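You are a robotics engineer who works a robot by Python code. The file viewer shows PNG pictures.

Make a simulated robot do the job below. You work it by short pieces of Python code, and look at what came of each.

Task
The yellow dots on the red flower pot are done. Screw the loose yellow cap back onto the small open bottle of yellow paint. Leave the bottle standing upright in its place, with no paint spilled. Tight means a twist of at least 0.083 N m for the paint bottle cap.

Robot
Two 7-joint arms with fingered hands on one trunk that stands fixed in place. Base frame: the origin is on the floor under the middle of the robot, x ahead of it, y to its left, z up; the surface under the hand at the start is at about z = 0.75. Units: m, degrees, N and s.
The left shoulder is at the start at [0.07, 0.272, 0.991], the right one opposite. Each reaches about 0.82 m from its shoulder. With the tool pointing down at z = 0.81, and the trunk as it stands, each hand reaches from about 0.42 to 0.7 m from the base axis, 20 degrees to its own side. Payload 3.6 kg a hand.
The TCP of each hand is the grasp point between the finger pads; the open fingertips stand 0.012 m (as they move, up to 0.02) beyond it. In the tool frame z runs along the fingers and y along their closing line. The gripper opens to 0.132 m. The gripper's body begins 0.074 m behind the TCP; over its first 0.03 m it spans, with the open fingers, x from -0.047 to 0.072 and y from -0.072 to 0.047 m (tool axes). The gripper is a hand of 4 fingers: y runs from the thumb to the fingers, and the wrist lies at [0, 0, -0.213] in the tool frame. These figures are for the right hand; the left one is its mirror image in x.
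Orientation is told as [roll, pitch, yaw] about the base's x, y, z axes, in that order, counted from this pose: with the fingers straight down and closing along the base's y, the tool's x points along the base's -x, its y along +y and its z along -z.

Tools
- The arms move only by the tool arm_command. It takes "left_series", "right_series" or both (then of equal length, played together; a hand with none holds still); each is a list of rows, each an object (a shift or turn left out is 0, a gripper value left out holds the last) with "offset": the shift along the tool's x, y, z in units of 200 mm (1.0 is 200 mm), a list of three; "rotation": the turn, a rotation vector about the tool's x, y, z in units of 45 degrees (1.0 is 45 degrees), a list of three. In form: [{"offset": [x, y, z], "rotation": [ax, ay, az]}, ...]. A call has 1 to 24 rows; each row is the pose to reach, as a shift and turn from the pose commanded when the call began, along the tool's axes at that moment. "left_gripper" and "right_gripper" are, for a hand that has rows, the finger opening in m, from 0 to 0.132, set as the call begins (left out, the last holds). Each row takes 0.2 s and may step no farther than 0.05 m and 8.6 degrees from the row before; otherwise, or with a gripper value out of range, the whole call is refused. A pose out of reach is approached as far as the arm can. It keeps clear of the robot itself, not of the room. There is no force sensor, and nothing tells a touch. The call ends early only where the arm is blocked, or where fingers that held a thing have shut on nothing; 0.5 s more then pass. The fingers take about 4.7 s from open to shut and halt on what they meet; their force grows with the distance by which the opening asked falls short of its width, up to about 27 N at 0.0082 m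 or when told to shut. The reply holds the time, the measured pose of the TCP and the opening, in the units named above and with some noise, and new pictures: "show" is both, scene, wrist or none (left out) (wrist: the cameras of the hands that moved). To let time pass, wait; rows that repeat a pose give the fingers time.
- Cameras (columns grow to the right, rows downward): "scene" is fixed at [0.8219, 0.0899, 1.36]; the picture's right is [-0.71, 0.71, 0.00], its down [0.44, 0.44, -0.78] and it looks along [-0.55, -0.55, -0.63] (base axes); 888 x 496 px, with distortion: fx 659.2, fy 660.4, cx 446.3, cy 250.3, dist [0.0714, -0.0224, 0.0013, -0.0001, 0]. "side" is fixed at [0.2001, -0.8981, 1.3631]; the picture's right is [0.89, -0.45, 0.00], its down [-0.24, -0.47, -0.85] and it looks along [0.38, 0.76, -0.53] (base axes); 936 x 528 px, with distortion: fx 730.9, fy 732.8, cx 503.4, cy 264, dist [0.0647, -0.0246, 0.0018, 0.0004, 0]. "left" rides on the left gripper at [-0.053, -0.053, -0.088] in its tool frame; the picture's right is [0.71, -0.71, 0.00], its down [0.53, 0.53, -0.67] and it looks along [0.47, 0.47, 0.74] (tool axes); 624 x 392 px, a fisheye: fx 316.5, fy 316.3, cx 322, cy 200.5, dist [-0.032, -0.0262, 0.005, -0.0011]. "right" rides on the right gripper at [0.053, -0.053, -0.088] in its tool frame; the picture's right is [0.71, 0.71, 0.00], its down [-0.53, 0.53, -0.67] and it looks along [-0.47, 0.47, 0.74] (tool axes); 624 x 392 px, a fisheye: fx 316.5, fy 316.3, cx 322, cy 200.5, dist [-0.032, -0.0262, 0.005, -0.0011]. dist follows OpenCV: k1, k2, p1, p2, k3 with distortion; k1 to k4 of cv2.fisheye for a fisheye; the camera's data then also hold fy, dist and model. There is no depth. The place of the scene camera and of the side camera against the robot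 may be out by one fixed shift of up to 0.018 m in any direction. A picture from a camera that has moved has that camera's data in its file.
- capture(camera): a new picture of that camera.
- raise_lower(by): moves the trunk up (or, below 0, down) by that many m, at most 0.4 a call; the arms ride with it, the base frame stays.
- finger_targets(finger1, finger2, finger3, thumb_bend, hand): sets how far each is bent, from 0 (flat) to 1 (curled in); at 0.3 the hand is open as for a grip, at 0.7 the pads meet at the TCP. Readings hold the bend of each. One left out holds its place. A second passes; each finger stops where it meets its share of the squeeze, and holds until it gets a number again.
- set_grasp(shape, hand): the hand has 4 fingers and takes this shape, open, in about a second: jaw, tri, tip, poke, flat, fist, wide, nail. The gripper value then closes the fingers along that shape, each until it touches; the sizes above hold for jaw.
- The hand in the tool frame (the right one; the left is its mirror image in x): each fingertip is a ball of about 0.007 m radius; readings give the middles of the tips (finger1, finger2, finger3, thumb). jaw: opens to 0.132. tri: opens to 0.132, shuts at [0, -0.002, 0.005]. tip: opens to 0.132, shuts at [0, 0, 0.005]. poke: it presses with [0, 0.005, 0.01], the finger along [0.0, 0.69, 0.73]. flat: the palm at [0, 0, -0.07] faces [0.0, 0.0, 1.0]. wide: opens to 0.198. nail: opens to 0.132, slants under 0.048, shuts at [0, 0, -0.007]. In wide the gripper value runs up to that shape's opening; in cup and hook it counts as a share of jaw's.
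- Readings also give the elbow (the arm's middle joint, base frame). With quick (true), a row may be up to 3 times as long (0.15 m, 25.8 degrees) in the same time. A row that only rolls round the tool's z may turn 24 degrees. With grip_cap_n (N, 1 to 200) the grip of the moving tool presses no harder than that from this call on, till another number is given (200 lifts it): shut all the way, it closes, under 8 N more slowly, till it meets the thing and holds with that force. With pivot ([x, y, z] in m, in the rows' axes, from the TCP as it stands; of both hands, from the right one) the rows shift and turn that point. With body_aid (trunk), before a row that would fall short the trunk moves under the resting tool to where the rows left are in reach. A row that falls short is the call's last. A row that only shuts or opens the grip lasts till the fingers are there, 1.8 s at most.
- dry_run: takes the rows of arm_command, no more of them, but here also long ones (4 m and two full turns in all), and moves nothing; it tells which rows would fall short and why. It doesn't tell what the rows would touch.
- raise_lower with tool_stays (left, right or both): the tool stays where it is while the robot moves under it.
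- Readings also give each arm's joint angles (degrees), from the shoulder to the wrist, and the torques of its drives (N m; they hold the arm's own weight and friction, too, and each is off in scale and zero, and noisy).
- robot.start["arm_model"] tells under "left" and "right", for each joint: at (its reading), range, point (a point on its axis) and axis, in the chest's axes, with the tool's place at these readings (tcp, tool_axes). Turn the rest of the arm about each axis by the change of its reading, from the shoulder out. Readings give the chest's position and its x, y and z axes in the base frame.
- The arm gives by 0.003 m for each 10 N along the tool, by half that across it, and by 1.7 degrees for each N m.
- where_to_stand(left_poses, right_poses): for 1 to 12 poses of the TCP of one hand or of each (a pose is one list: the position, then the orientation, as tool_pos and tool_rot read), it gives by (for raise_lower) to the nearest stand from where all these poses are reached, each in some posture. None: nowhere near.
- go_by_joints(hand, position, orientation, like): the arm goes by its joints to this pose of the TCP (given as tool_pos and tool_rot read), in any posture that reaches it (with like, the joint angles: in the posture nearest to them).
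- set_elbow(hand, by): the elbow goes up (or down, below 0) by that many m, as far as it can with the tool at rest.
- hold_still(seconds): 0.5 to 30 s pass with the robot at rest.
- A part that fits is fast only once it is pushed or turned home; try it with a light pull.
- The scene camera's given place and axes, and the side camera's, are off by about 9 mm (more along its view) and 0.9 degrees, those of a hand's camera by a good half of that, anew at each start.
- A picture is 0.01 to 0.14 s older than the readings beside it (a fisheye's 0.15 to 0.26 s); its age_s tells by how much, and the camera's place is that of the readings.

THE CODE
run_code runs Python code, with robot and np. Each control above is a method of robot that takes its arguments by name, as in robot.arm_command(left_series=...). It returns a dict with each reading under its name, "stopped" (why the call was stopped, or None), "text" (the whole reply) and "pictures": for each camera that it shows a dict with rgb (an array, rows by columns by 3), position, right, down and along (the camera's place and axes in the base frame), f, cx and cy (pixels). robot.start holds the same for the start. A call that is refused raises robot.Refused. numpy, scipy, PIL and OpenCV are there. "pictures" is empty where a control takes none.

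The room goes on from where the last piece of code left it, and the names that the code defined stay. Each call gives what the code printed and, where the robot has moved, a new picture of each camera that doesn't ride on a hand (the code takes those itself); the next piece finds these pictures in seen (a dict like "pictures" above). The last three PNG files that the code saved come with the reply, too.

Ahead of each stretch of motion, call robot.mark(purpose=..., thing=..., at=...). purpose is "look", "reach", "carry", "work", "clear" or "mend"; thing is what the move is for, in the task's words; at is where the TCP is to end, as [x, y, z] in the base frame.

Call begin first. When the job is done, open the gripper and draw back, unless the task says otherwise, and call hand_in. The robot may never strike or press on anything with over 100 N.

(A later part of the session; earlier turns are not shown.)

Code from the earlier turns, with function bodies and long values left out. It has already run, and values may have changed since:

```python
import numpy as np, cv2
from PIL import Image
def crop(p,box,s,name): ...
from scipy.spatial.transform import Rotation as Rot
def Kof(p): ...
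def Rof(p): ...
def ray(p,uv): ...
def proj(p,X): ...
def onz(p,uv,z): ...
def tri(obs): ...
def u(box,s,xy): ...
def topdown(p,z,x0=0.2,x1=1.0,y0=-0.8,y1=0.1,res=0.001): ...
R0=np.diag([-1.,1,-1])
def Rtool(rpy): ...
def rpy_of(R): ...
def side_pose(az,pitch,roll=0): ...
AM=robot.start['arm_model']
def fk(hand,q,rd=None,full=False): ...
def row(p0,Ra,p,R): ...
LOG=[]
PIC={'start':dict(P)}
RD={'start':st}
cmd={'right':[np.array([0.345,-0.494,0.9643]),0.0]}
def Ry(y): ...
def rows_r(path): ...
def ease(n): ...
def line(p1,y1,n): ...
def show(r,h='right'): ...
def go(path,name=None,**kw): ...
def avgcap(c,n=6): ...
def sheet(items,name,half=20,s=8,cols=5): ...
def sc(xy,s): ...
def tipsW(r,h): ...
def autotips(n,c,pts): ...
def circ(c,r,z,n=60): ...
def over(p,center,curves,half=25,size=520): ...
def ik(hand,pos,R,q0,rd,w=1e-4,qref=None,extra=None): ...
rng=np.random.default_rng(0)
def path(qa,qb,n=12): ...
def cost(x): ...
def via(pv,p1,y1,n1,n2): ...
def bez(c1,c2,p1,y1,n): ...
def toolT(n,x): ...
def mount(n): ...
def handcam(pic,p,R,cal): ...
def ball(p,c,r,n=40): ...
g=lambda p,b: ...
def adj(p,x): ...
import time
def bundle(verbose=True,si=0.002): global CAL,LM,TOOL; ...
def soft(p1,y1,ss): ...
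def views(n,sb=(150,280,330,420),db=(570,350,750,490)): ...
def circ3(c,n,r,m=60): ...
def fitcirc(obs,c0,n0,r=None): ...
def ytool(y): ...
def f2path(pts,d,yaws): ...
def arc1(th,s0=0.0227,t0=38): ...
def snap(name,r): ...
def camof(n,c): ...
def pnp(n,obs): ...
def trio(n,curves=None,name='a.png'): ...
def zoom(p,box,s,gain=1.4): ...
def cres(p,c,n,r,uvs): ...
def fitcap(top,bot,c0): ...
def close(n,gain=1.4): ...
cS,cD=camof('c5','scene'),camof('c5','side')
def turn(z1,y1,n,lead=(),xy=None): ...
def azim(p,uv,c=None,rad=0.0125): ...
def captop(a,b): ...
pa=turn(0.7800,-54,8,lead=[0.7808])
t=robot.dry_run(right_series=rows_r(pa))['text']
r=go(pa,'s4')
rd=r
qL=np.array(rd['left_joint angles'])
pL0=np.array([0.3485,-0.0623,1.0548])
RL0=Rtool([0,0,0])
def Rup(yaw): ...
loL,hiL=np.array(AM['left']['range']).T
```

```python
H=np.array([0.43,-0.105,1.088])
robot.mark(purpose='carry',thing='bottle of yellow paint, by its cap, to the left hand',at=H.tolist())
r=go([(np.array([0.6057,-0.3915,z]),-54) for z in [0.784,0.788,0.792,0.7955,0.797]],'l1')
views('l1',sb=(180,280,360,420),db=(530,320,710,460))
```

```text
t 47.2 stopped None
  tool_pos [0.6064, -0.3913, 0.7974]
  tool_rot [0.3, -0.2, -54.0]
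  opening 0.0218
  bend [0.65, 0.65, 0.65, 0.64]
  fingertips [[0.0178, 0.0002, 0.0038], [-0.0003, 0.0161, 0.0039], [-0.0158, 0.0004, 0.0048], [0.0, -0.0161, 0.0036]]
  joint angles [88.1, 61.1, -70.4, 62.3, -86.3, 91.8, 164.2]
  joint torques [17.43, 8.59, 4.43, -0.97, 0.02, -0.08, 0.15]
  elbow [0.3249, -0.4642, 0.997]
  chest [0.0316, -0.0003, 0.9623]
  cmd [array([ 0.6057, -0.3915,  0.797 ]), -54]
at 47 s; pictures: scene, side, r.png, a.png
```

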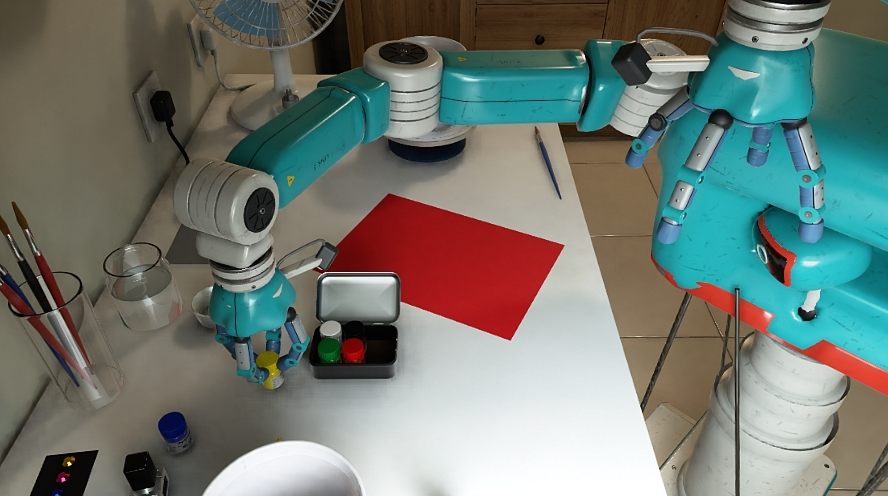

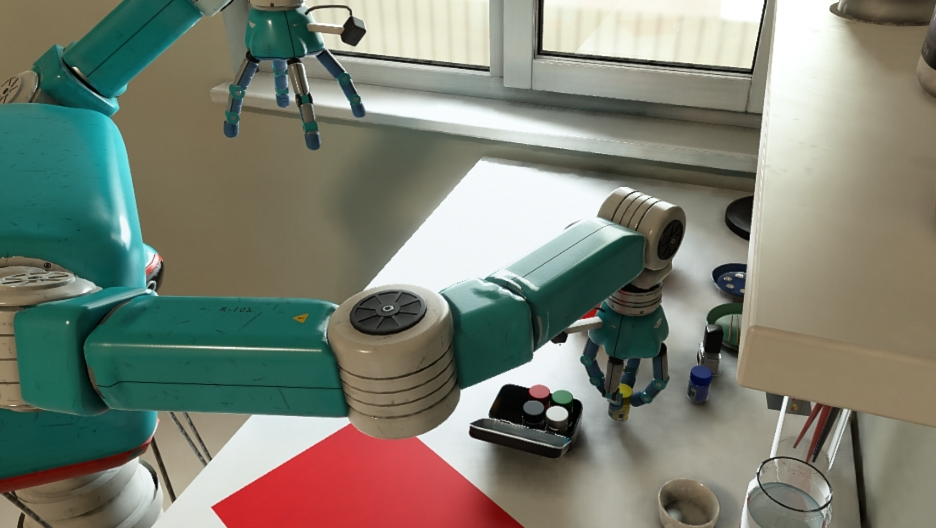

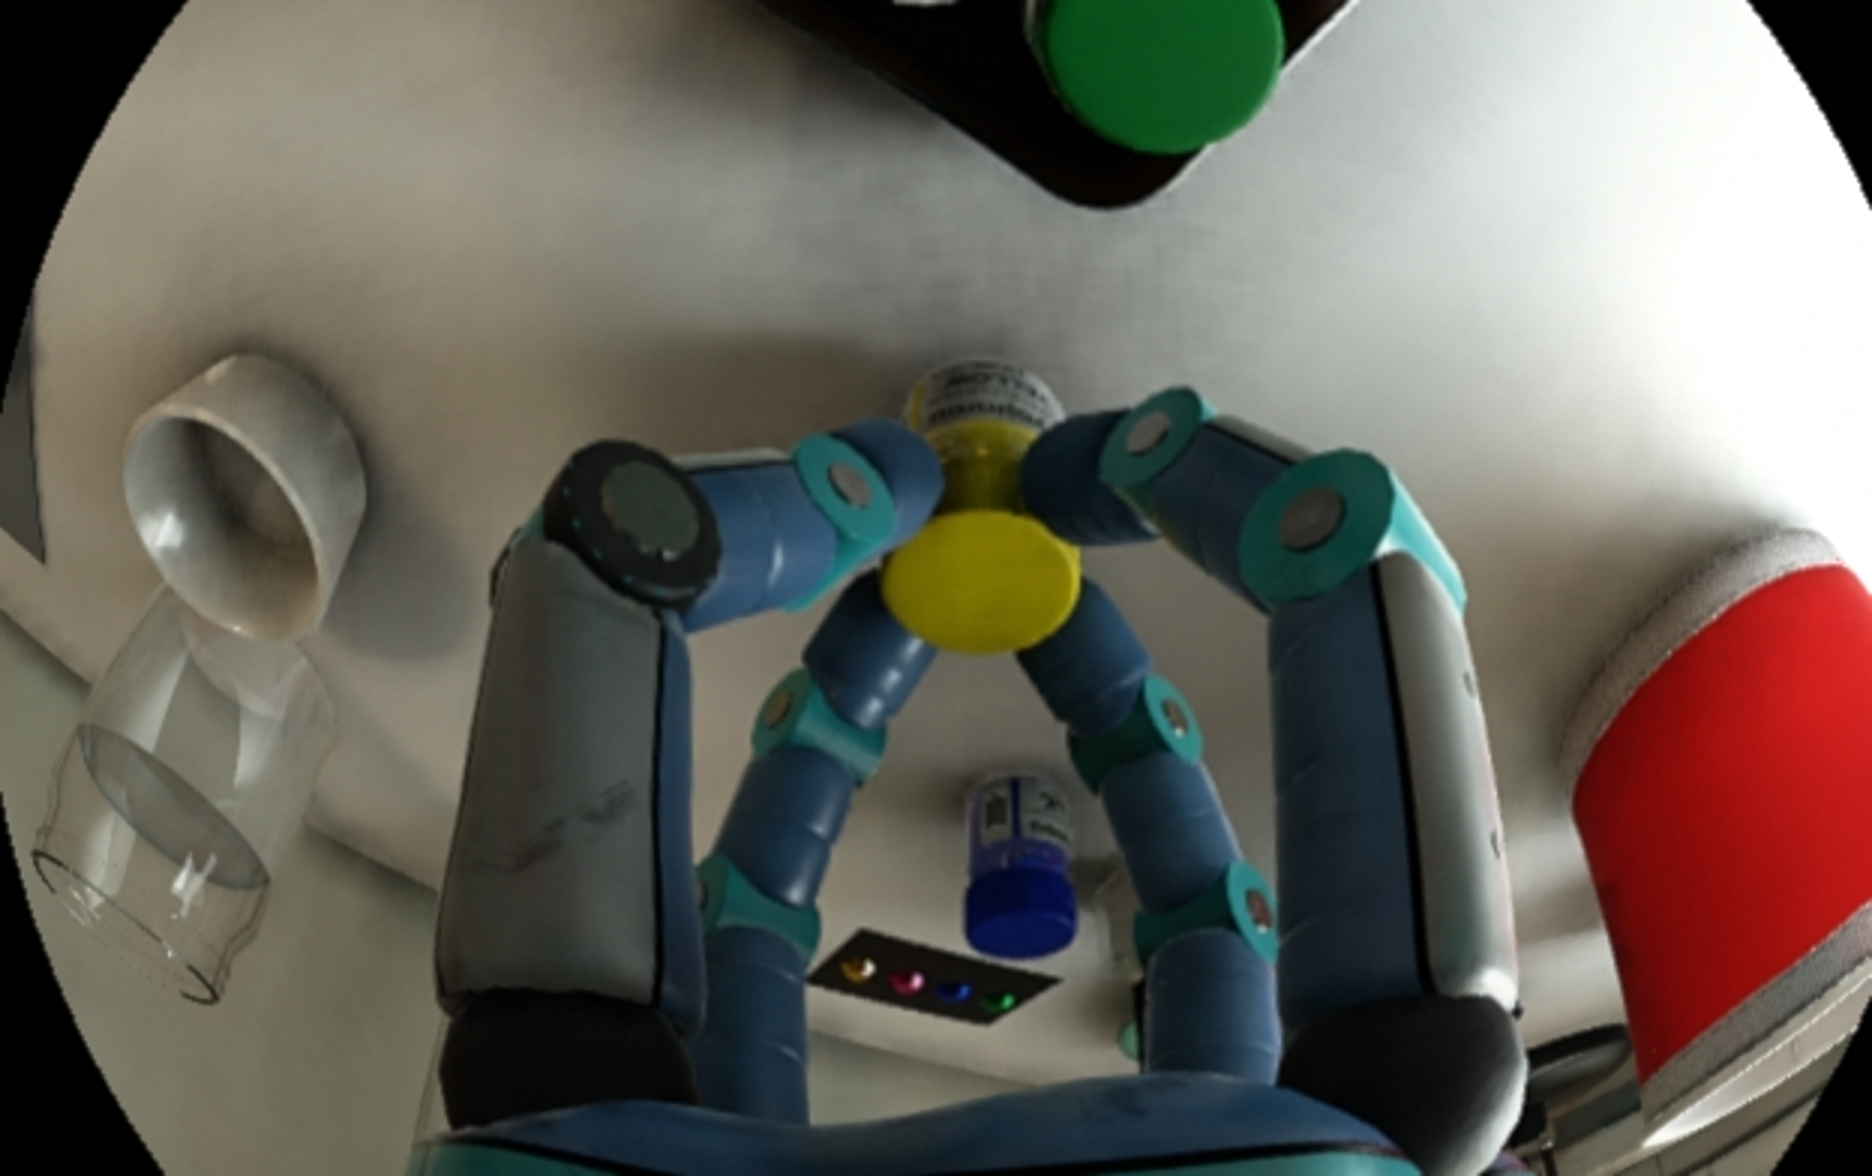

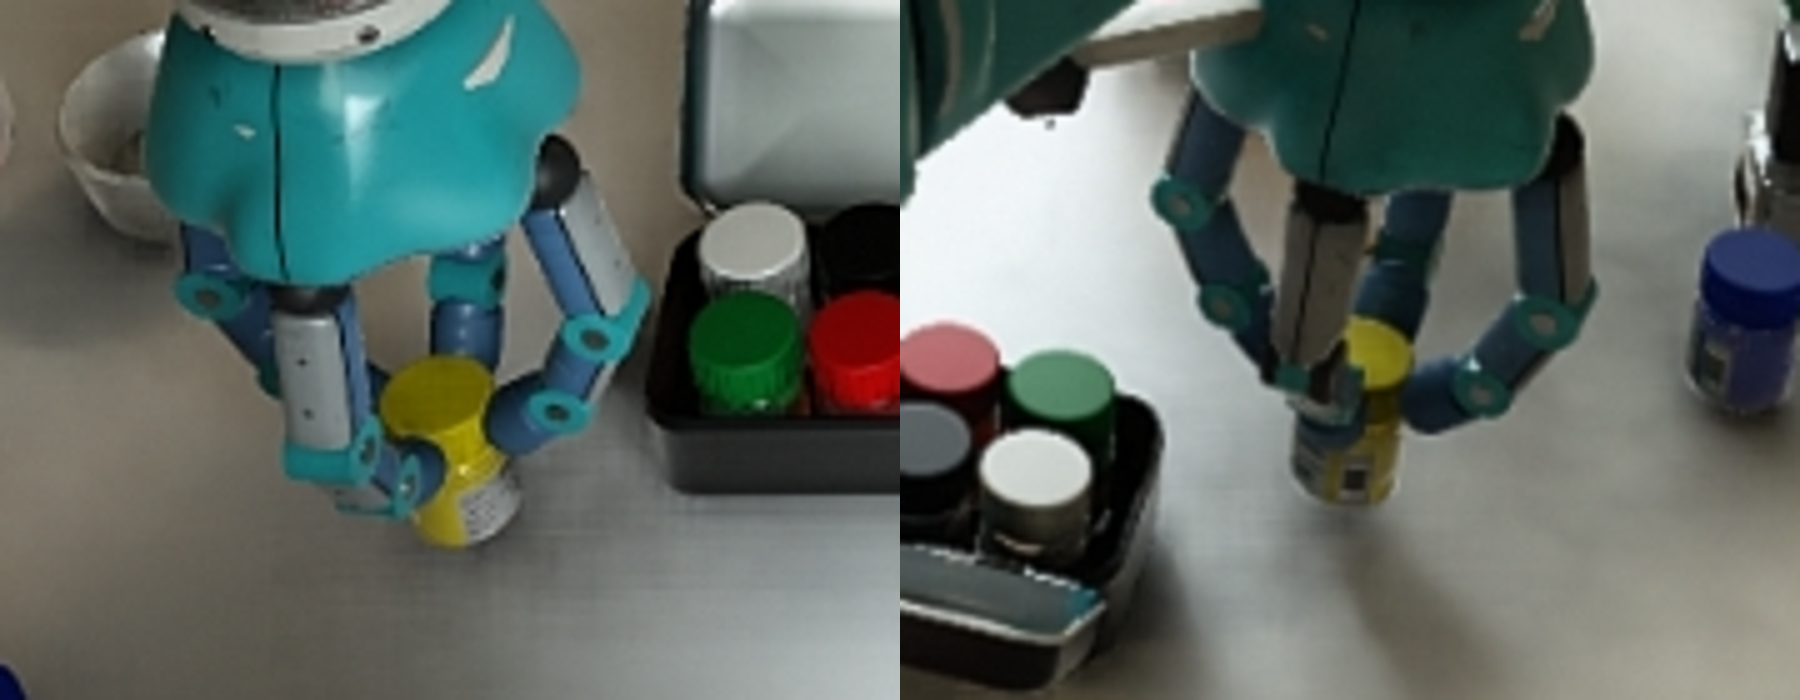

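```python
cmdL=[pL0.copy(),RL0.copy()]
def rows_l(path): 
    out=[];prev=np.zeros(3)
    for p,R in path:
        rw=row(cmdL[0],cmdL[1],p,R);v=np.array(rw['rotation']);nv=np.linalg.norm(v)
        if nv>1e-6:
            alt=v*(nv-8)/nv
            if np.linalg.norm(alt-prev)<np.linalg.norm(v-prev): v=alt
        rw['rotation']=[float(a) for a in v];prev=v;out.append(rw)
    return out
ss=np.cumsum([0.45,0.8]+[1]*19+[0.85,0.55,0.25]);ss/=ss[-1]
HL=H-[0,0,0.033]
def leftpath(az):
    ax=np.array([np.cos(np.radians(az)),np.sin(np.radians(az)),0]);w0=pL0+[0,0,0.213];w1=HL-[0,0,0.213];out=[]
    for s in ss:
        R=Rot.from_rotvec(ax*np.pi*s).as_matrix()@RL0; out.append((w0+(w1-w0)*s+0.213*R[:,2],R))
    return out
paL=leftpath(-80)
p0,y0=cmd['right'];c1,c2,p1=np.array([0.6057,-0.3915,0.92]),np.array([0.52,-0.35,1.09]),np.array([0.46,-0.25,1.11])
paR=[((1-s)**3*p0+3*(1-s)**2*s*c1+3*(1-s)*s*s*c2+s**3*p1,y0+184*s) for s in ss]
print(np.linalg.norm(np.diff([p for p,_ in paL],axis=0),axis=1).max(),np.diff(ss).max()*184)
q=qL.copy();qr=np.array(r['right_joint angles'])
for (p,R),(pr,yr) in list(zip(paL,paR))[1::2]:
    q,e=ik('left',p,R,q,r);qr,er=ik('right',pr,Ry(yr),qr,r);print(p,q.round(0),round(e,3),fk('left',q,r,True)[2][3],'| R',pr,qr.round(0),round(er,3))
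print(robot.dry_run(left_series=rows_l(paL),right_series=rows_r(paR))['text'])
```

```text
0.035064683320933265 8.401826484018265
[ 0.3906 -0.0581  1.0339] [134.  24. -70.  76. -66. 102.  -4.] 0.0 [0.3175 0.214  1.1736] | R [ 0.6049 -0.3911  0.8185] [ 90.  61. -70.  61. -86.  94. 153.] 0.0
[ 0.4549 -0.052   1.0143] [134.  24. -77.  80. -81.  96.  -6.] 0.0 [0.3194 0.216  1.1717] | R [ 0.6004 -0.3887  0.8542] [ 93.  62. -69.  61. -85.  98. 137.] 0.0
[ 0.5115 -0.0472  1.0103] [135.  24. -84.  83. -96.  90.  -3.] 0.0 [0.3197 0.2128 1.1703] | R [ 0.5925 -0.3841  0.8908] [ 97.  63. -68.  62. -85. 102. 121.] 0.0
[ 0.5564 -0.0445  1.019 ] [ 135.   22.  -92.   85. -111.   87.    2.] 0.0 [0.3189 0.2044 1.1684] | R [ 0.5816 -0.3772  0.9275] [100.  63. -67.  63. -84. 106. 106.] 0.0
[ 0.5865 -0.0444  1.0365] [ 136.   20.  -99.   85. -125.   86.    9.] 0.0 [0.3173 0.1909 1.1649] | R [ 0.5682 -0.368   0.9632] [103.  64. -65.  64. -83. 111.  92.] 0.0
[ 0.5999 -0.0473  1.0582] [ 137.   16. -106.   85. -139.   89.   17.] 0.0 [0.3147 0.1727 1.159 ] | R [ 0.553  -0.3563  0.9971] [107.  64. -66.  65. -80. 114.  77.] 0.0
[ 0.5963 -0.0531  1.0792] [ 138.   11. -113.   83. -150.   96.   23.] 0.0 [0.311  0.1504 1.1494] | R [ 0.5363 -0.3422  1.0282] [115.  66. -73.  67. -74. 114.  63.] 0.0
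[ 0.5764 -0.0619  1.0945] [ 138.    6. -120.   80. -158.  104.   28.] 0.0 [0.3063 0.1256 1.1347] | R [ 0.5186 -0.3254  1.0558] [122.  66. -80.  68. -68. 114.  49.] 0.0
[ 0.5425 -0.0731  1.0998] [ 139.   -2. -130.   77. -161.  114.   33.] 0.0 [0.2923 0.0917 1.1173] | R [ 0.5006 -0.3059  1.0789] [129.  66. -85.  69. -63. 114.  35.] 0.0
[ 0.498  -0.0861  1.0913] [ 151.  -17. -146.   78. -138.  114.   48.] 0.16 [0.2271 0.0289 1.1105] | R [ 0.4827 -0.2838  1.0965] [133.  65. -88.  71. -59. 114.  22.] 0.0
[ 0.451  -0.0992  1.0692] [ 160.  -22. -146.   90. -135.  114.   52.] 0.447 [0.1854 0.0088 1.1172] | R [ 0.4667 -0.2607  1.1072] [136.  64. -88.  74. -56. 114.  10.] 0.0
[ 0.43  -0.105  1.055] [ 163.  -22. -143.   96. -137.  114.   51.] 0.612 [0.1707 0.0061 1.1249] | R [ 0.46 -0.25  1.11] [136.  63. -87.  75. -55. 114.   6.] 0.0
left hand would fall short: row 15, 16, 17, 18, 19, 20, 21, 22, 23, 24 (row 15: the arm would meet the robot's body; short by 0.007 m and 5.0 degrees; another posture of the arm reaches the last pose; with body_aid the robot looks for a place from which the rows are in reach)
left fingertips at the last pose, as now bent (base frame): [[0.361, -0.131, 1.062], [0.405, -0.037, 1.062], [0.498, -0.081, 1.062], [0.455, -0.174, 1.062]]
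right fingertips at the last pose, as now bent (base frame): [[0.471, -0.263, 1.106], [0.448, -0.26, 1.106], [0.45, -0.238, 1.105], [0.472, -0.24, 1.106]]
at 47 s; pictures: scene, side
```

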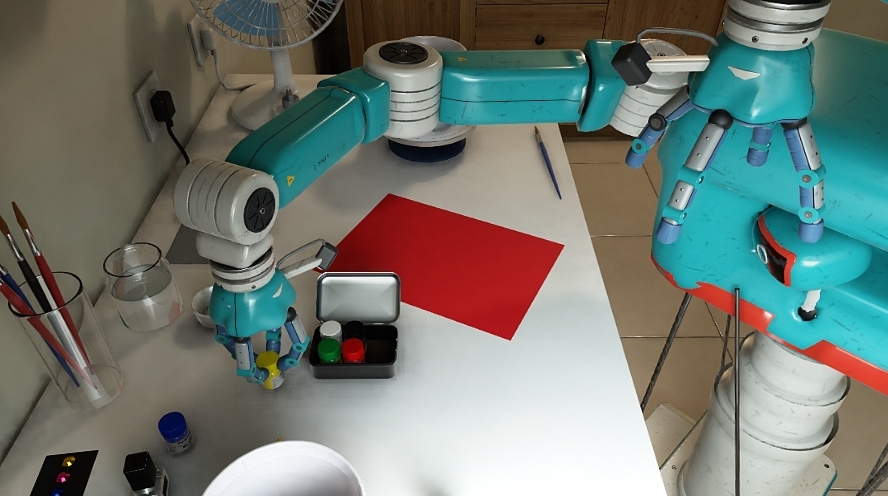

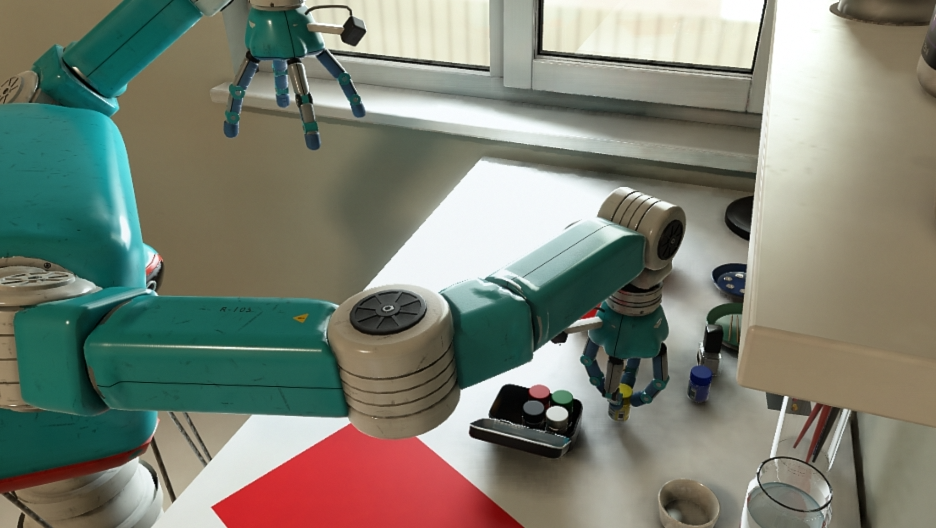

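```python
for az in [120,135,150,165,180,190,200]:
    paL=leftpath(az);print(az,paL[11][0],robot.dry_run(left_series=rows_l(paL))['text'][:200])
qL=np.array(r['left_joint angles'])
for like in [[85,1,-79,64,-105,-99,-2],[85,1,-79,64,75,99,-2]]:
    R=fk('left',like,r)[1];yaw=round(float(np.degrees(np.arctan2(-R[1,0],-R[0,0]))))
    q,e=ik('left',HL,Rup(yaw),like,r);print(yaw,q.round(0),e)
    for s in np.linspace(0,1,9):
        p,R,pts,_=fk('left',qL+(q-qL)*s,r,True);print('  ',p,'z',R[:,2].round(2),'wrist',pts[5],'elbow',pts[3])
```

```text
120 [ 0.2061 -0.1906  1.0582] every row is in reach
left fingertips at the last pose, as now bent (base frame): [[0.393, -0.169, 1.062], [0.366, -0.069, 1.062], [0.466, -0.042, 1.062], [0.493, -0.142, 1.062]]
135 [ 0.2399 -0.2347  1.0582] every row is in reach
left fingertips at the last pose, as now bent (base frame): [[0.43, -0.179, 1.062], [0.357, -0.106, 1.062], [0.43, -0.033, 1.062], [0.503, -0.106, 1.062]]
150 [ 0.284  -0.2685  1.0582] left hand would fall short: row 20 (row 20: the arm would meet the robot's body; short by 0.009 m and 3.0 degrees; another posture of the arm reaches the last pose; with body_aid the robot looks for a
165 [ 0.3353 -0.2898  1.0582] left hand would fall short: row 17 (row 17: the arm would meet the robot's body; short by 0.012 m and 5.0 degrees; another posture of the arm reaches the last pose; with body_aid the robot looks for a
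180 [ 0.3904 -0.297   1.0582] every row is in reach
left fingertips at the last pose, as now bent (base frame): [[0.503, -0.106, 1.062], [0.43, -0.179, 1.062], [0.357, -0.106, 1.062], [0.43, -0.033, 1.062]]
190 [ 0.4273 -0.2938  1.0582] every row is in reach
left fingertips at the last pose, as now bent (base frame): [[0.498, -0.081, 1.062], [0.455, -0.174, 1.062], [0.361, -0.131, 1.062], [0.405, -0.037, 1.062]]
200 [ 0.4631 -0.2842  1.0582] every row is in reach
left fingertips at the last pose, as now bent (base frame): [[0.486, -0.059, 1.062], [0.477, -0.161, 1.062], [0.374, -0.152, 1.062], [0.383, -0.05, 1.062]]
12 [  87.    1.  -78.   64. -104.  -98.   -2.] 2.988563376019127e-08
   [ 0.3477 -0.0632  1.0567] z [-0.  0. -1.] wrist [ 0.3482 -0.0634  1.2695] elbow [0.3142 0.2086 1.1763]
   [ 0.3883 -0.1546  1.0242] z [ 0.02 -0.38 -0.92] wrist [ 0.3835 -0.073   1.2207] elbow [0.334  0.2017 1.1438]
   [ 0.4283 -0.2304  1.0179] z [ 0.08 -0.7  -0.71] wrist [ 0.412  -0.0808  1.1684] elbow [0.3499 0.1957 1.1092]
   [ 0.4619 -0.2813  1.0317] z [ 0.13 -0.91 -0.39] wrist [ 0.4333 -0.087   1.1137] elbow [0.3617 0.1905 1.0729]
   [ 0.4837 -0.3017  1.0563] z [ 0.17 -0.99 -0.01] wrist [ 0.4472 -0.092   1.0578] elbow [0.3691 0.1859 1.0357]
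   [ 0.4905 -0.29    1.0811] z [ 0.17 -0.91  0.37] wrist [ 0.4536 -0.0961  1.0016] elbow [0.3721 0.1817 0.998 ]
   [ 0.4817 -0.2486  1.0951] z [ 0.14 -0.7   0.7 ] wrist [ 0.4526 -0.0994  0.9462] elbow [0.3706 0.1779 0.9606]
   [ 0.46   -0.1837  1.0888] z [ 0.07 -0.38  0.92] wrist [ 0.4446 -0.1022  0.8928] elbow [0.3648 0.1743 0.924 ]
   [ 0.43  -0.105  1.055] z [-0.  0.  1.] wrist [ 0.43   -0.105   0.8422] elbow [0.3548 0.1707 0.8888]
-168 [ 87.   1. -78.  64.  76.  98.  -2.] 2.9411332328781335e-08
   [ 0.3477 -0.0632  1.0567] z [-0.  0. -1.] wrist [ 0.3482 -0.0634  1.2695] elbow [0.3142 0.2086 1.1763]
   [ 0.3022 -0.0692  1.024 ] z [-0.38  0.02 -0.92] wrist [ 0.3835 -0.073   1.2207] elbow [0.334  0.2017 1.1438]
   [ 0.2618 -0.074   1.0178] z [-0.71  0.03 -0.71] wrist [ 0.412  -0.0808  1.1684] elbow [0.3499 0.1957 1.1092]
   [ 0.2368 -0.0792  1.0322] z [-0.92  0.04 -0.38] wrist [ 0.4333 -0.0871  1.1137] elbow [0.3617 0.1905 1.0729]
   [ 0.2344 -0.0851  1.0578] z [-1.    0.03  0.  ] wrist [ 0.4471 -0.0921  1.0578] elbow [0.3691 0.1858 1.0356]
   [ 0.257  -0.0915  1.0832] z [-0.92  0.02  0.38] wrist [ 0.4535 -0.0961  1.0016] elbow [0.3721 0.1817 0.998 ]
   [ 0.3023 -0.0976  1.0969] z [-0.71  0.01  0.71] wrist [ 0.4526 -0.0994  0.9462] elbow [0.3706 0.1779 0.9606]
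   [ 0.3634 -0.1024  1.0895] z [-0.38 -0.    0.92] wrist [ 0.4446 -0.1023  0.8928] elbow [0.3648 0.1742 0.924 ]
   [ 0.43  -0.105  1.055] z [ 0. -0.  1.] wrist [ 0.43   -0.105   0.8422] elbow [0.3548 0.1706 0.8888]
at 47 s; pictures: scene, side
```

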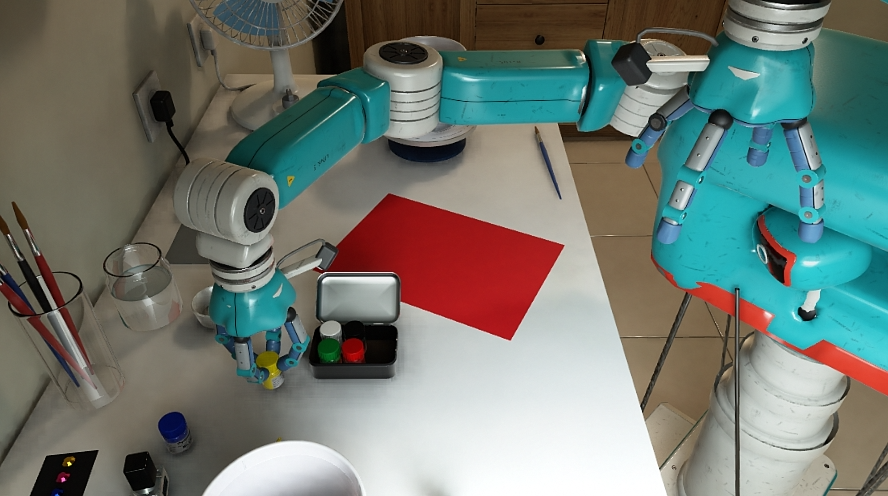

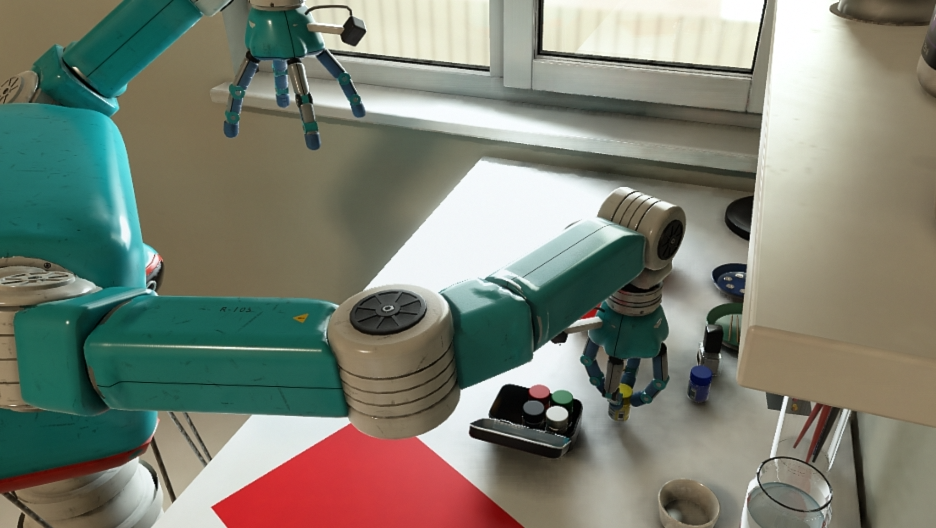

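```python
paL=leftpath(190)
p0,y0=cmd['right'];c1,c2,p1=np.array([0.6057,-0.3915,0.85]),np.array([0.60,-0.395,0.90]),np.array([0.54,-0.35,0.96])
paR=[((1-s)**3*p0+3*(1-s)**2*s*c1+3*(1-s)*s*s*c2+s**3*p1,y0+184*s) for s in ss]
t=robot.dry_run(left_series=rows_l(paL),right_series=rows_r(paR))['text'];print(t);assert t.startswith('every')
def go2(paL,paR,**kw):
    r=robot.arm_command(left_series=rows_l(paL),right_series=rows_r(paR),**kw);LOG.append(r)
    cmd['right']=[np.array(paR[-1][0],float),paR[-1][1]];cmdL[:]=[np.array(paL[-1][0]),paL[-1][1]]
    print(r['text']);print(cmd['right'],cmdL[0],rpy_of(cmdL[1]));return r
robot.mark(purpose='carry',thing='bottle of yellow paint, by its cap, to the left hand',at=H.tolist())
r=go2(paL,paR,left_gripper=0.06)
```

```text
every row is in reach
left fingertips at the last pose, as now bent (base frame): [[0.498, -0.081, 1.062], [0.455, -0.174, 1.062], [0.361, -0.131, 1.062], [0.405, -0.037, 1.062]]
right fingertips at the last pose, as now bent (base frame): [[0.551, -0.363, 0.956], [0.528, -0.36, 0.956], [0.53, -0.338, 0.955], [0.552, -0.34, 0.956]]
t: 53.2
left_tool_pos: [0.4282, -0.1071, 1.0566]
left_tool_rot: [179.8, 0.2, 20.0]
left_opening: 0.0604
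left_shape: jaw
left_bend: [0.52, 0.52, 0.52, 0.51]
left_fingertips: [[-0.036, -0.0003, 0.0054], [0.0001, 0.037, 0.0051], [0.0367, -0.0002, 0.0048], [-0.0007, -0.0366, 0.0054]]
left_joint angles: [69.1, -7.9, -50.5, 64.1, -136.0, -79.2, -0.4]
left_joint torques: [13.89, -1.9, 3.33, 4.8, -0.18, 0.06, -0.02]
left_elbow: [0.311, 0.1563, 0.8147]
right_tool_pos: [0.5392, -0.3505, 0.9604]
right_tool_rot: [0.2, 0.1, 129.9]
right_opening: 0.0209
right_shape: jaw
right_bend: [0.64, 0.64, 0.64, 0.64]
right_fingertips: [[0.0178, 0.0002, 0.0038], [0.0004, 0.0169, 0.0037], [-0.0158, 0.0004, 0.0048], [-0.0001, -0.0158, 0.0049]]
right_joint angles: [105.6, 69.0, -70.2, 75.8, -76.1, 107.6, -7.2]
right_joint torques: [15.47, 5.15, 4.45, -1.55, -0.02, -0.14, 0.17]
right_elbow: [0.293, -0.4713, 1.0811]
left joints allow a turn about the tool's z of: [0.0, -180.0]
right joints allow a turn about the tool's z of: [180.0, -160.0]
trunk travel left (down, up): [-0.239, 0.436]
chest position: [0.0315, -0.0003, 0.9626]
chest axes: [[0.989, 0.0, -0.1481], [0.0, 1.0, 0.0001], [0.1481, -0.0001, 0.989]]
[array([ 0.54, -0.35,  0.96]), np.float64(130.0)] [ 0.43  -0.105  1.055] [180.   0.  20.]
at 53 s; pictures: scene, side
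```

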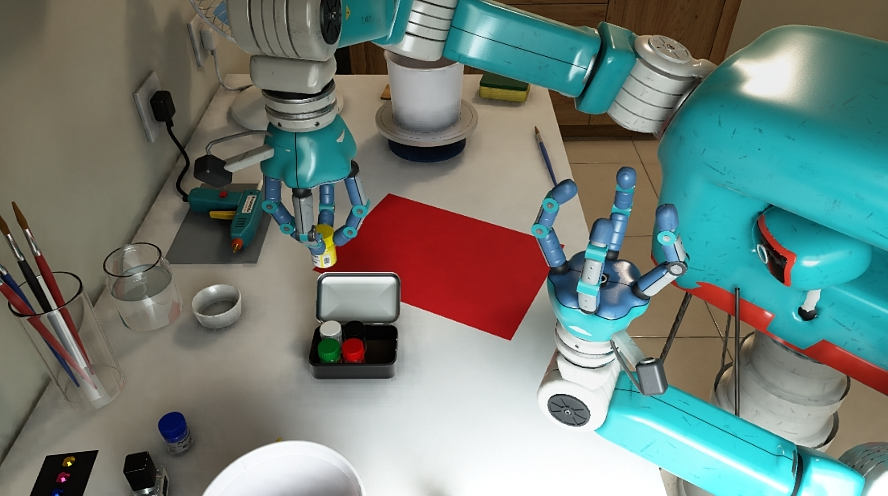

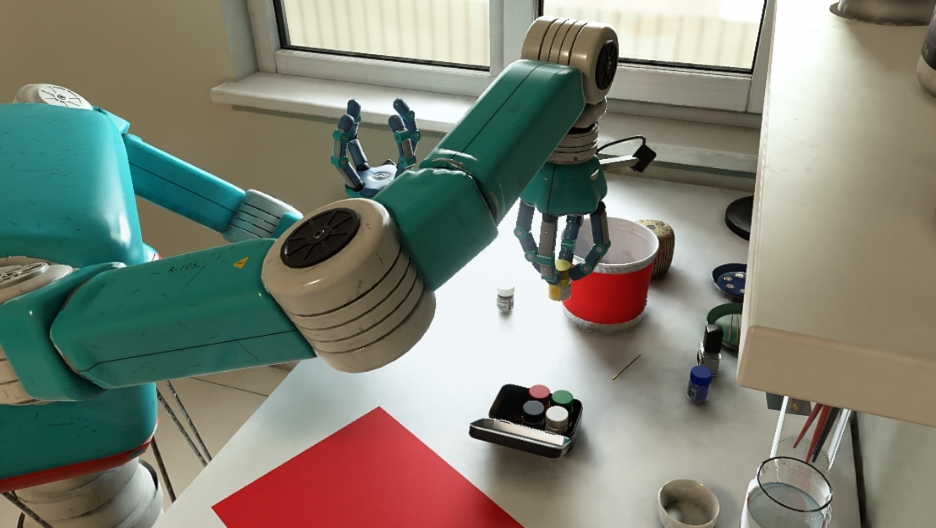

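```python
pa=bez([0.49,-0.31,1.08],[0.44,-0.20,1.145],[0.4295,-0.1055,1.115],215,14)
for p_,y_ in pa[6:]: print(p_,round(np.linalg.norm(p_[:2]-HL[:2]),3))
t=robot.dry_run(right_series=rows_r(pa+[(H,215),(H,130),(H,45),(H,0)]))['text'];print(t)
if t.startswith('every'):
    r=go(pa+[pa[-1]])
    def snap2(n,r):
        robot.capture(camera='scene');time.sleep(0.3);RD[n]=r;PIC[n]={c:avgcap(c,3) for c in ['scene','side','right','left']}
        Image.fromarray(np.hstack([zoom(PIC[n]['right'],(230,80,430,280),4,1),zoom(PIC[n]['left'],(222,50,422,250),4,1)])).save('r.png')
        Image.fromarray(np.hstack([zoom(PIC[n]['scene'],(545,110,695,270),6,1),zoom(PIC[n]['side'],(300,20,450,180),6,1)])).save('a.png')
    snap2('h1',r)
```

```text
[ 0.4699 -0.2482  1.0938] 0.149
[ 0.4597 -0.224   1.1066] 0.123
[ 0.4508 -0.1994  1.1156] 0.097
[ 0.4435 -0.1756  1.1207] 0.072
[ 0.4378 -0.1535  1.1223] 0.049
[ 0.4337 -0.134   1.1212] 0.029
[ 0.4311 -0.1178  1.1183] 0.013
[ 0.4295 -0.1055  1.115 ] 0.001
every row is in reach
right fingertips at the last pose, as now bent (base frame): [[0.413, -0.105, 1.084], [0.43, -0.088, 1.084], [0.446, -0.105, 1.083], [0.43, -0.121, 1.083]]
t 56.7 stopped None
  tool_pos [0.4288, -0.1066, 1.1156]
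  tool_rot [0.1, -0.2, -144.9]
  opening 0.0204
  bend [0.64, 0.64, 0.64, 0.64]
  fingertips [[0.0171, 0.0001, 0.0055], [-0.0001, 0.0172, 0.0057], [-0.0158, 0.0004, 0.0048], [-0.0001, -0.0158, 0.0049]]
  joint angles [141.3, 46.6, -85.8, 71.9, -47.7, 109.3, -64.1]
  joint torques [13.16, 5.7, 3.51, -4.01, 0.02, -0.11, 0.22]
  elbow [0.2796, -0.3274, 1.2185]
  chest [0.0314, -0.0002, 0.9628]
  cmd [array([ 0.4295, -0.1055,  1.115 ]), np.float64(215.0)]
cam pos sd [0. 0. 0.]
cam pos sd [0. 0. 0.]
at 57 s; pictures: scene, side, r.png, a.png
```

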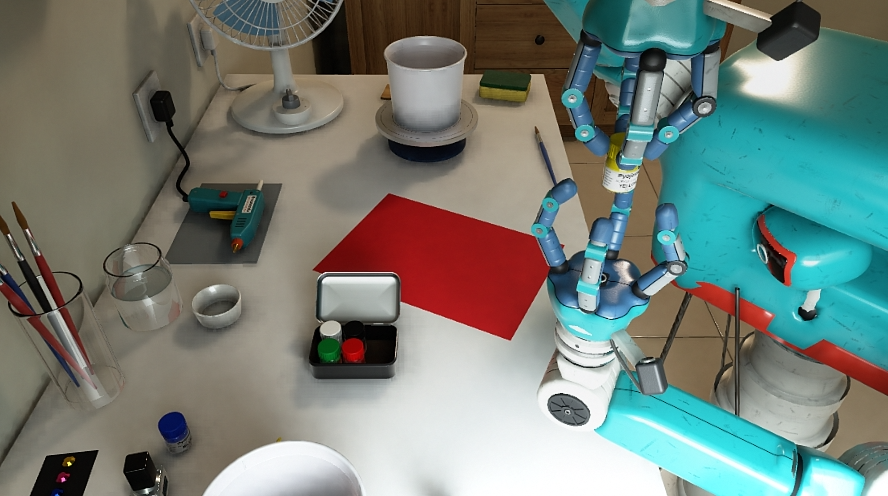

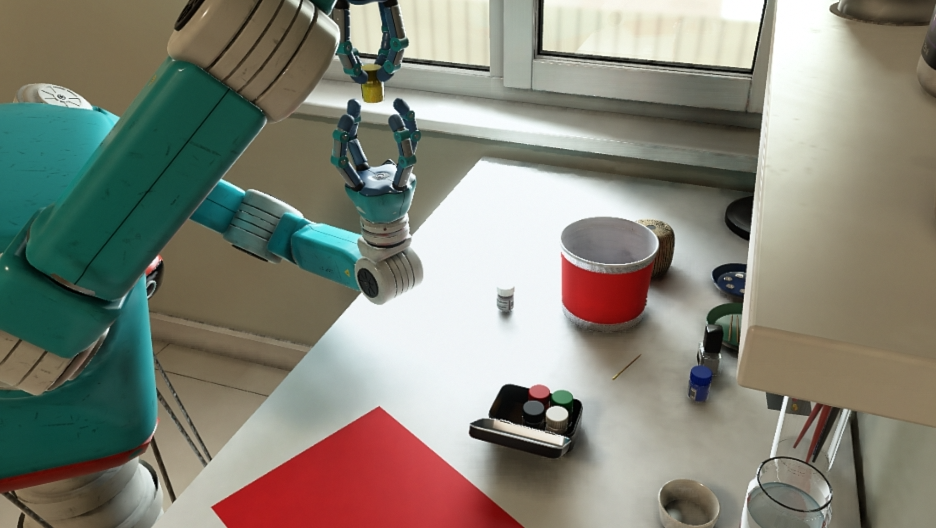

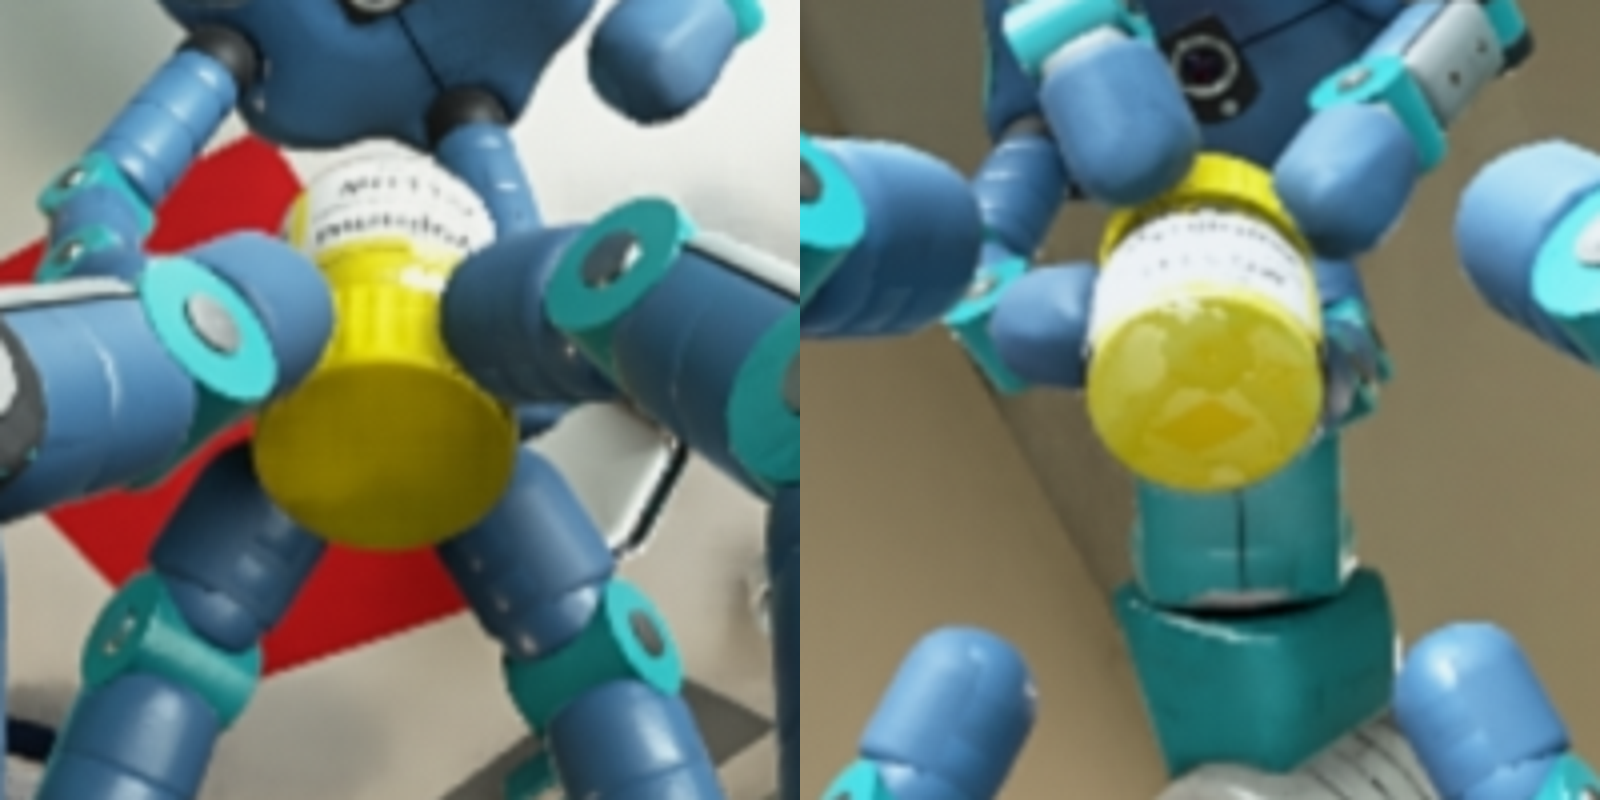

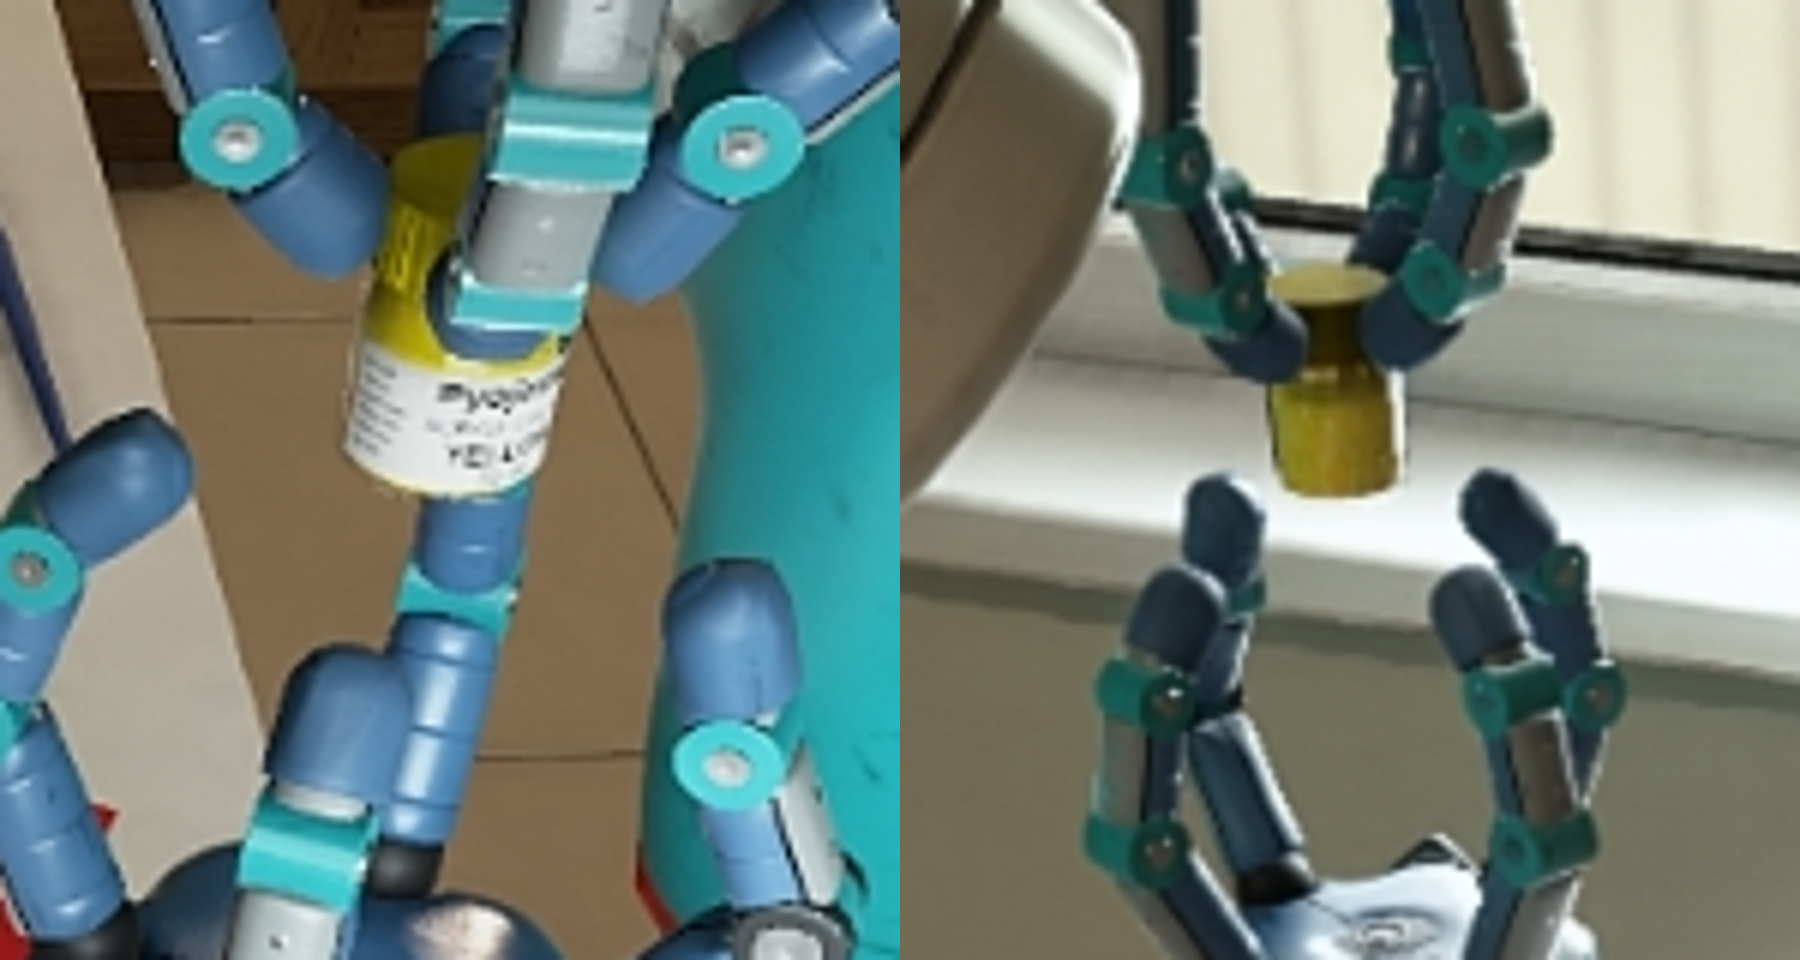

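```python
us=lambda v:u((545,110),6,v);ud=lambda v:u((300,20),6,(v[0]-900,v[1]))
tips=[tri([(cS,us(a)),(cD,ud(b))]) for a,b in [((140,462),(1463,598)),((350,703),(1490,500)),((730,615),(1222,503))]]
print(tips);ctr=(tips[0][0]+tips[2][0])/2
Xb,e=tri([(cS,us((443,428))),(cD,ud((1338,477)))]);print('left centre',ctr,'bottle bottom',Xb,e,Xb-ctr)
pl=PIC['h1']['left'];print('left cam',onz(pl,u((222,50),4,(405,392)),Xb[2]),r['left_tool_pos'])
```

```text
[(array([ 0.4409, -0.1414,  1.0637]), [np.float64(0.0002449238704218632), np.float64(0.0002449238704219413)]), (array([ 0.4641, -0.0927,  1.0632]), [np.float64(0.00024007828133218827), np.float64(0.0002400782813319142)]), (array([ 0.4164, -0.0697,  1.0628]), [np.float64(0.00010829003295339316), np.float64(0.00010829003295326945)])]
left centre [ 0.4287 -0.1055  1.0633] bottle bottom [ 0.4287 -0.1069  1.0785] [np.float64(0.0010283429636229623), np.float64(0.0010283429636228538)] [ 0.0001 -0.0013  0.0153]
left cam [ 0.4312 -0.1008  1.0785] [0.4283, -0.1059, 1.0574]
at 57 s; pictures: none, as the robot has not moved
```

```python
H=np.array([0.4295,-0.1046,1.090])
paR=soft(H,215,[0.25,0.6,0.88,1])
r=go2([tuple(cmdL)]*len(paR),paR,left_gripper=0.045)
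robot.mark(purpose='reach',thing='bottle of yellow paint (left hand holds its body)',at=HL.tolist())
r=robot.arm_command(left_series=rows_l([tuple(cmdL)]),left_gripper=0.0,grip_cap_n=7);LOG.append(r);show(r,'left');show(r)
snap2('h2',r)
```

```text
t: 58.0
left_tool_pos: [0.4284, -0.1059, 1.0573]
left_tool_rot: [179.8, 0.2, 20.0]
left_opening: 0.0451
left_shape: jaw
left_bend: [0.57, 0.57, 0.57, 0.56]
left_fingertips: [[-0.0287, 0.0004, 0.005], [-0.0002, 0.029, 0.0053], [0.0289, -0.001, 0.0053], [0.0004, -0.0288, 0.0049]]
left_joint angles: [69.1, -7.9, -50.5, 64.1, -136.0, -79.1, -0.4]
left_joint torques: [13.84, -2.0, 3.72, 5.12, -0.16, 0.01, -0.03]
left_elbow: [0.3122, 0.1536, 0.8124]
right_tool_pos: [0.4287, -0.1043, 1.0901]
right_tool_rot: [0.1, -0.1, -144.9]
right_opening: 0.0204
right_shape: jaw
right_bend: [0.64, 0.64, 0.64, 0.64]
right_fingertips: [[0.0171, 0.0001, 0.0055], [-0.0001, 0.0172, 0.0057], [-0.0158, 0.0004, 0.0048], [-0.0001, -0.0158, 0.0049]]
right_joint angles: [139.3, 48.0, -85.7, 77.0, -48.5, 105.9, -62.1]
right_joint torques: [13.63, 5.12, 3.56, -4.27, 0.06, -0.1, 0.12]
right_elbow: [0.2866, -0.3355, 1.2101]
left joints allow a turn about the tool's z of: [0.0, -180.0]
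right joints allow a turn about the tool's z of: [260.0, -110.0]
trunk travel left (down, up): [-0.239, 0.436]
chest position: [0.0314, -0.0003, 0.9628]
chest axes: [[0.989, 0.0, -0.1478], [0.0, 1.0, 0.0001], [0.1478, -0.0001, 0.989]]
[array([ 0.4295, -0.1046,  1.09  ]), np.float64(215.0)] [ 0.43  -0.105  1.055] [180.   0.  20.]
t 59.9 stopped None
  tool_pos [0.4285, -0.1058, 1.0574]
  tool_rot [179.8, 0.2, 20.0]
  opening 0.0213
  bend [0.63, 0.64, 0.65, 0.63]
  fingertips [[-0.0177, -0.0005, 0.0052], [0.0004, 0.0172, 0.005], [0.0152, 0.0, 0.0056], [-0.0001, -0.017, 0.0053]]
  joint angles [69.1, -7.9, -50.5, 64.1, -135.9, -79.1, -0.4]
  joint torques [13.86, -1.69, 2.91, 5.13, -0.23, 0.06, -0.02]
  elbow [0.3122, 0.1536, 0.8124]
  chest [0.0314, -0.0002, 0.9628]
t 59.9 stopped None
  tool_pos [0.4285, -0.1043, 1.0902]
  tool_rot [0.1, -0.2, -144.9]
  opening 0.0204
  bend [0.64, 0.64, 0.64, 0.64]
  fingertips [[0.0171, 0.0001, 0.0055], [-0.0001, 0.0172, 0.0057], [-0.0158, 0.0004, 0.0048], [-0.0001, -0.0158, 0.0049]]
  joint angles [139.4, 47.9, -85.8, 77.0, -48.5, 105.9, -62.1]
  joint torques [13.88, 5.32, 3.66, -4.48, -0.02, -0.25, 0.16]
  elbow [0.2866, -0.3355, 1.2101]
  chest [0.0314, -0.0002, 0.9628]
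cam pos sd [0. 0. 0.]
cam pos sd [0. 0. 0.]
at 60 s; pictures: scene, side, r.png, a.png
```

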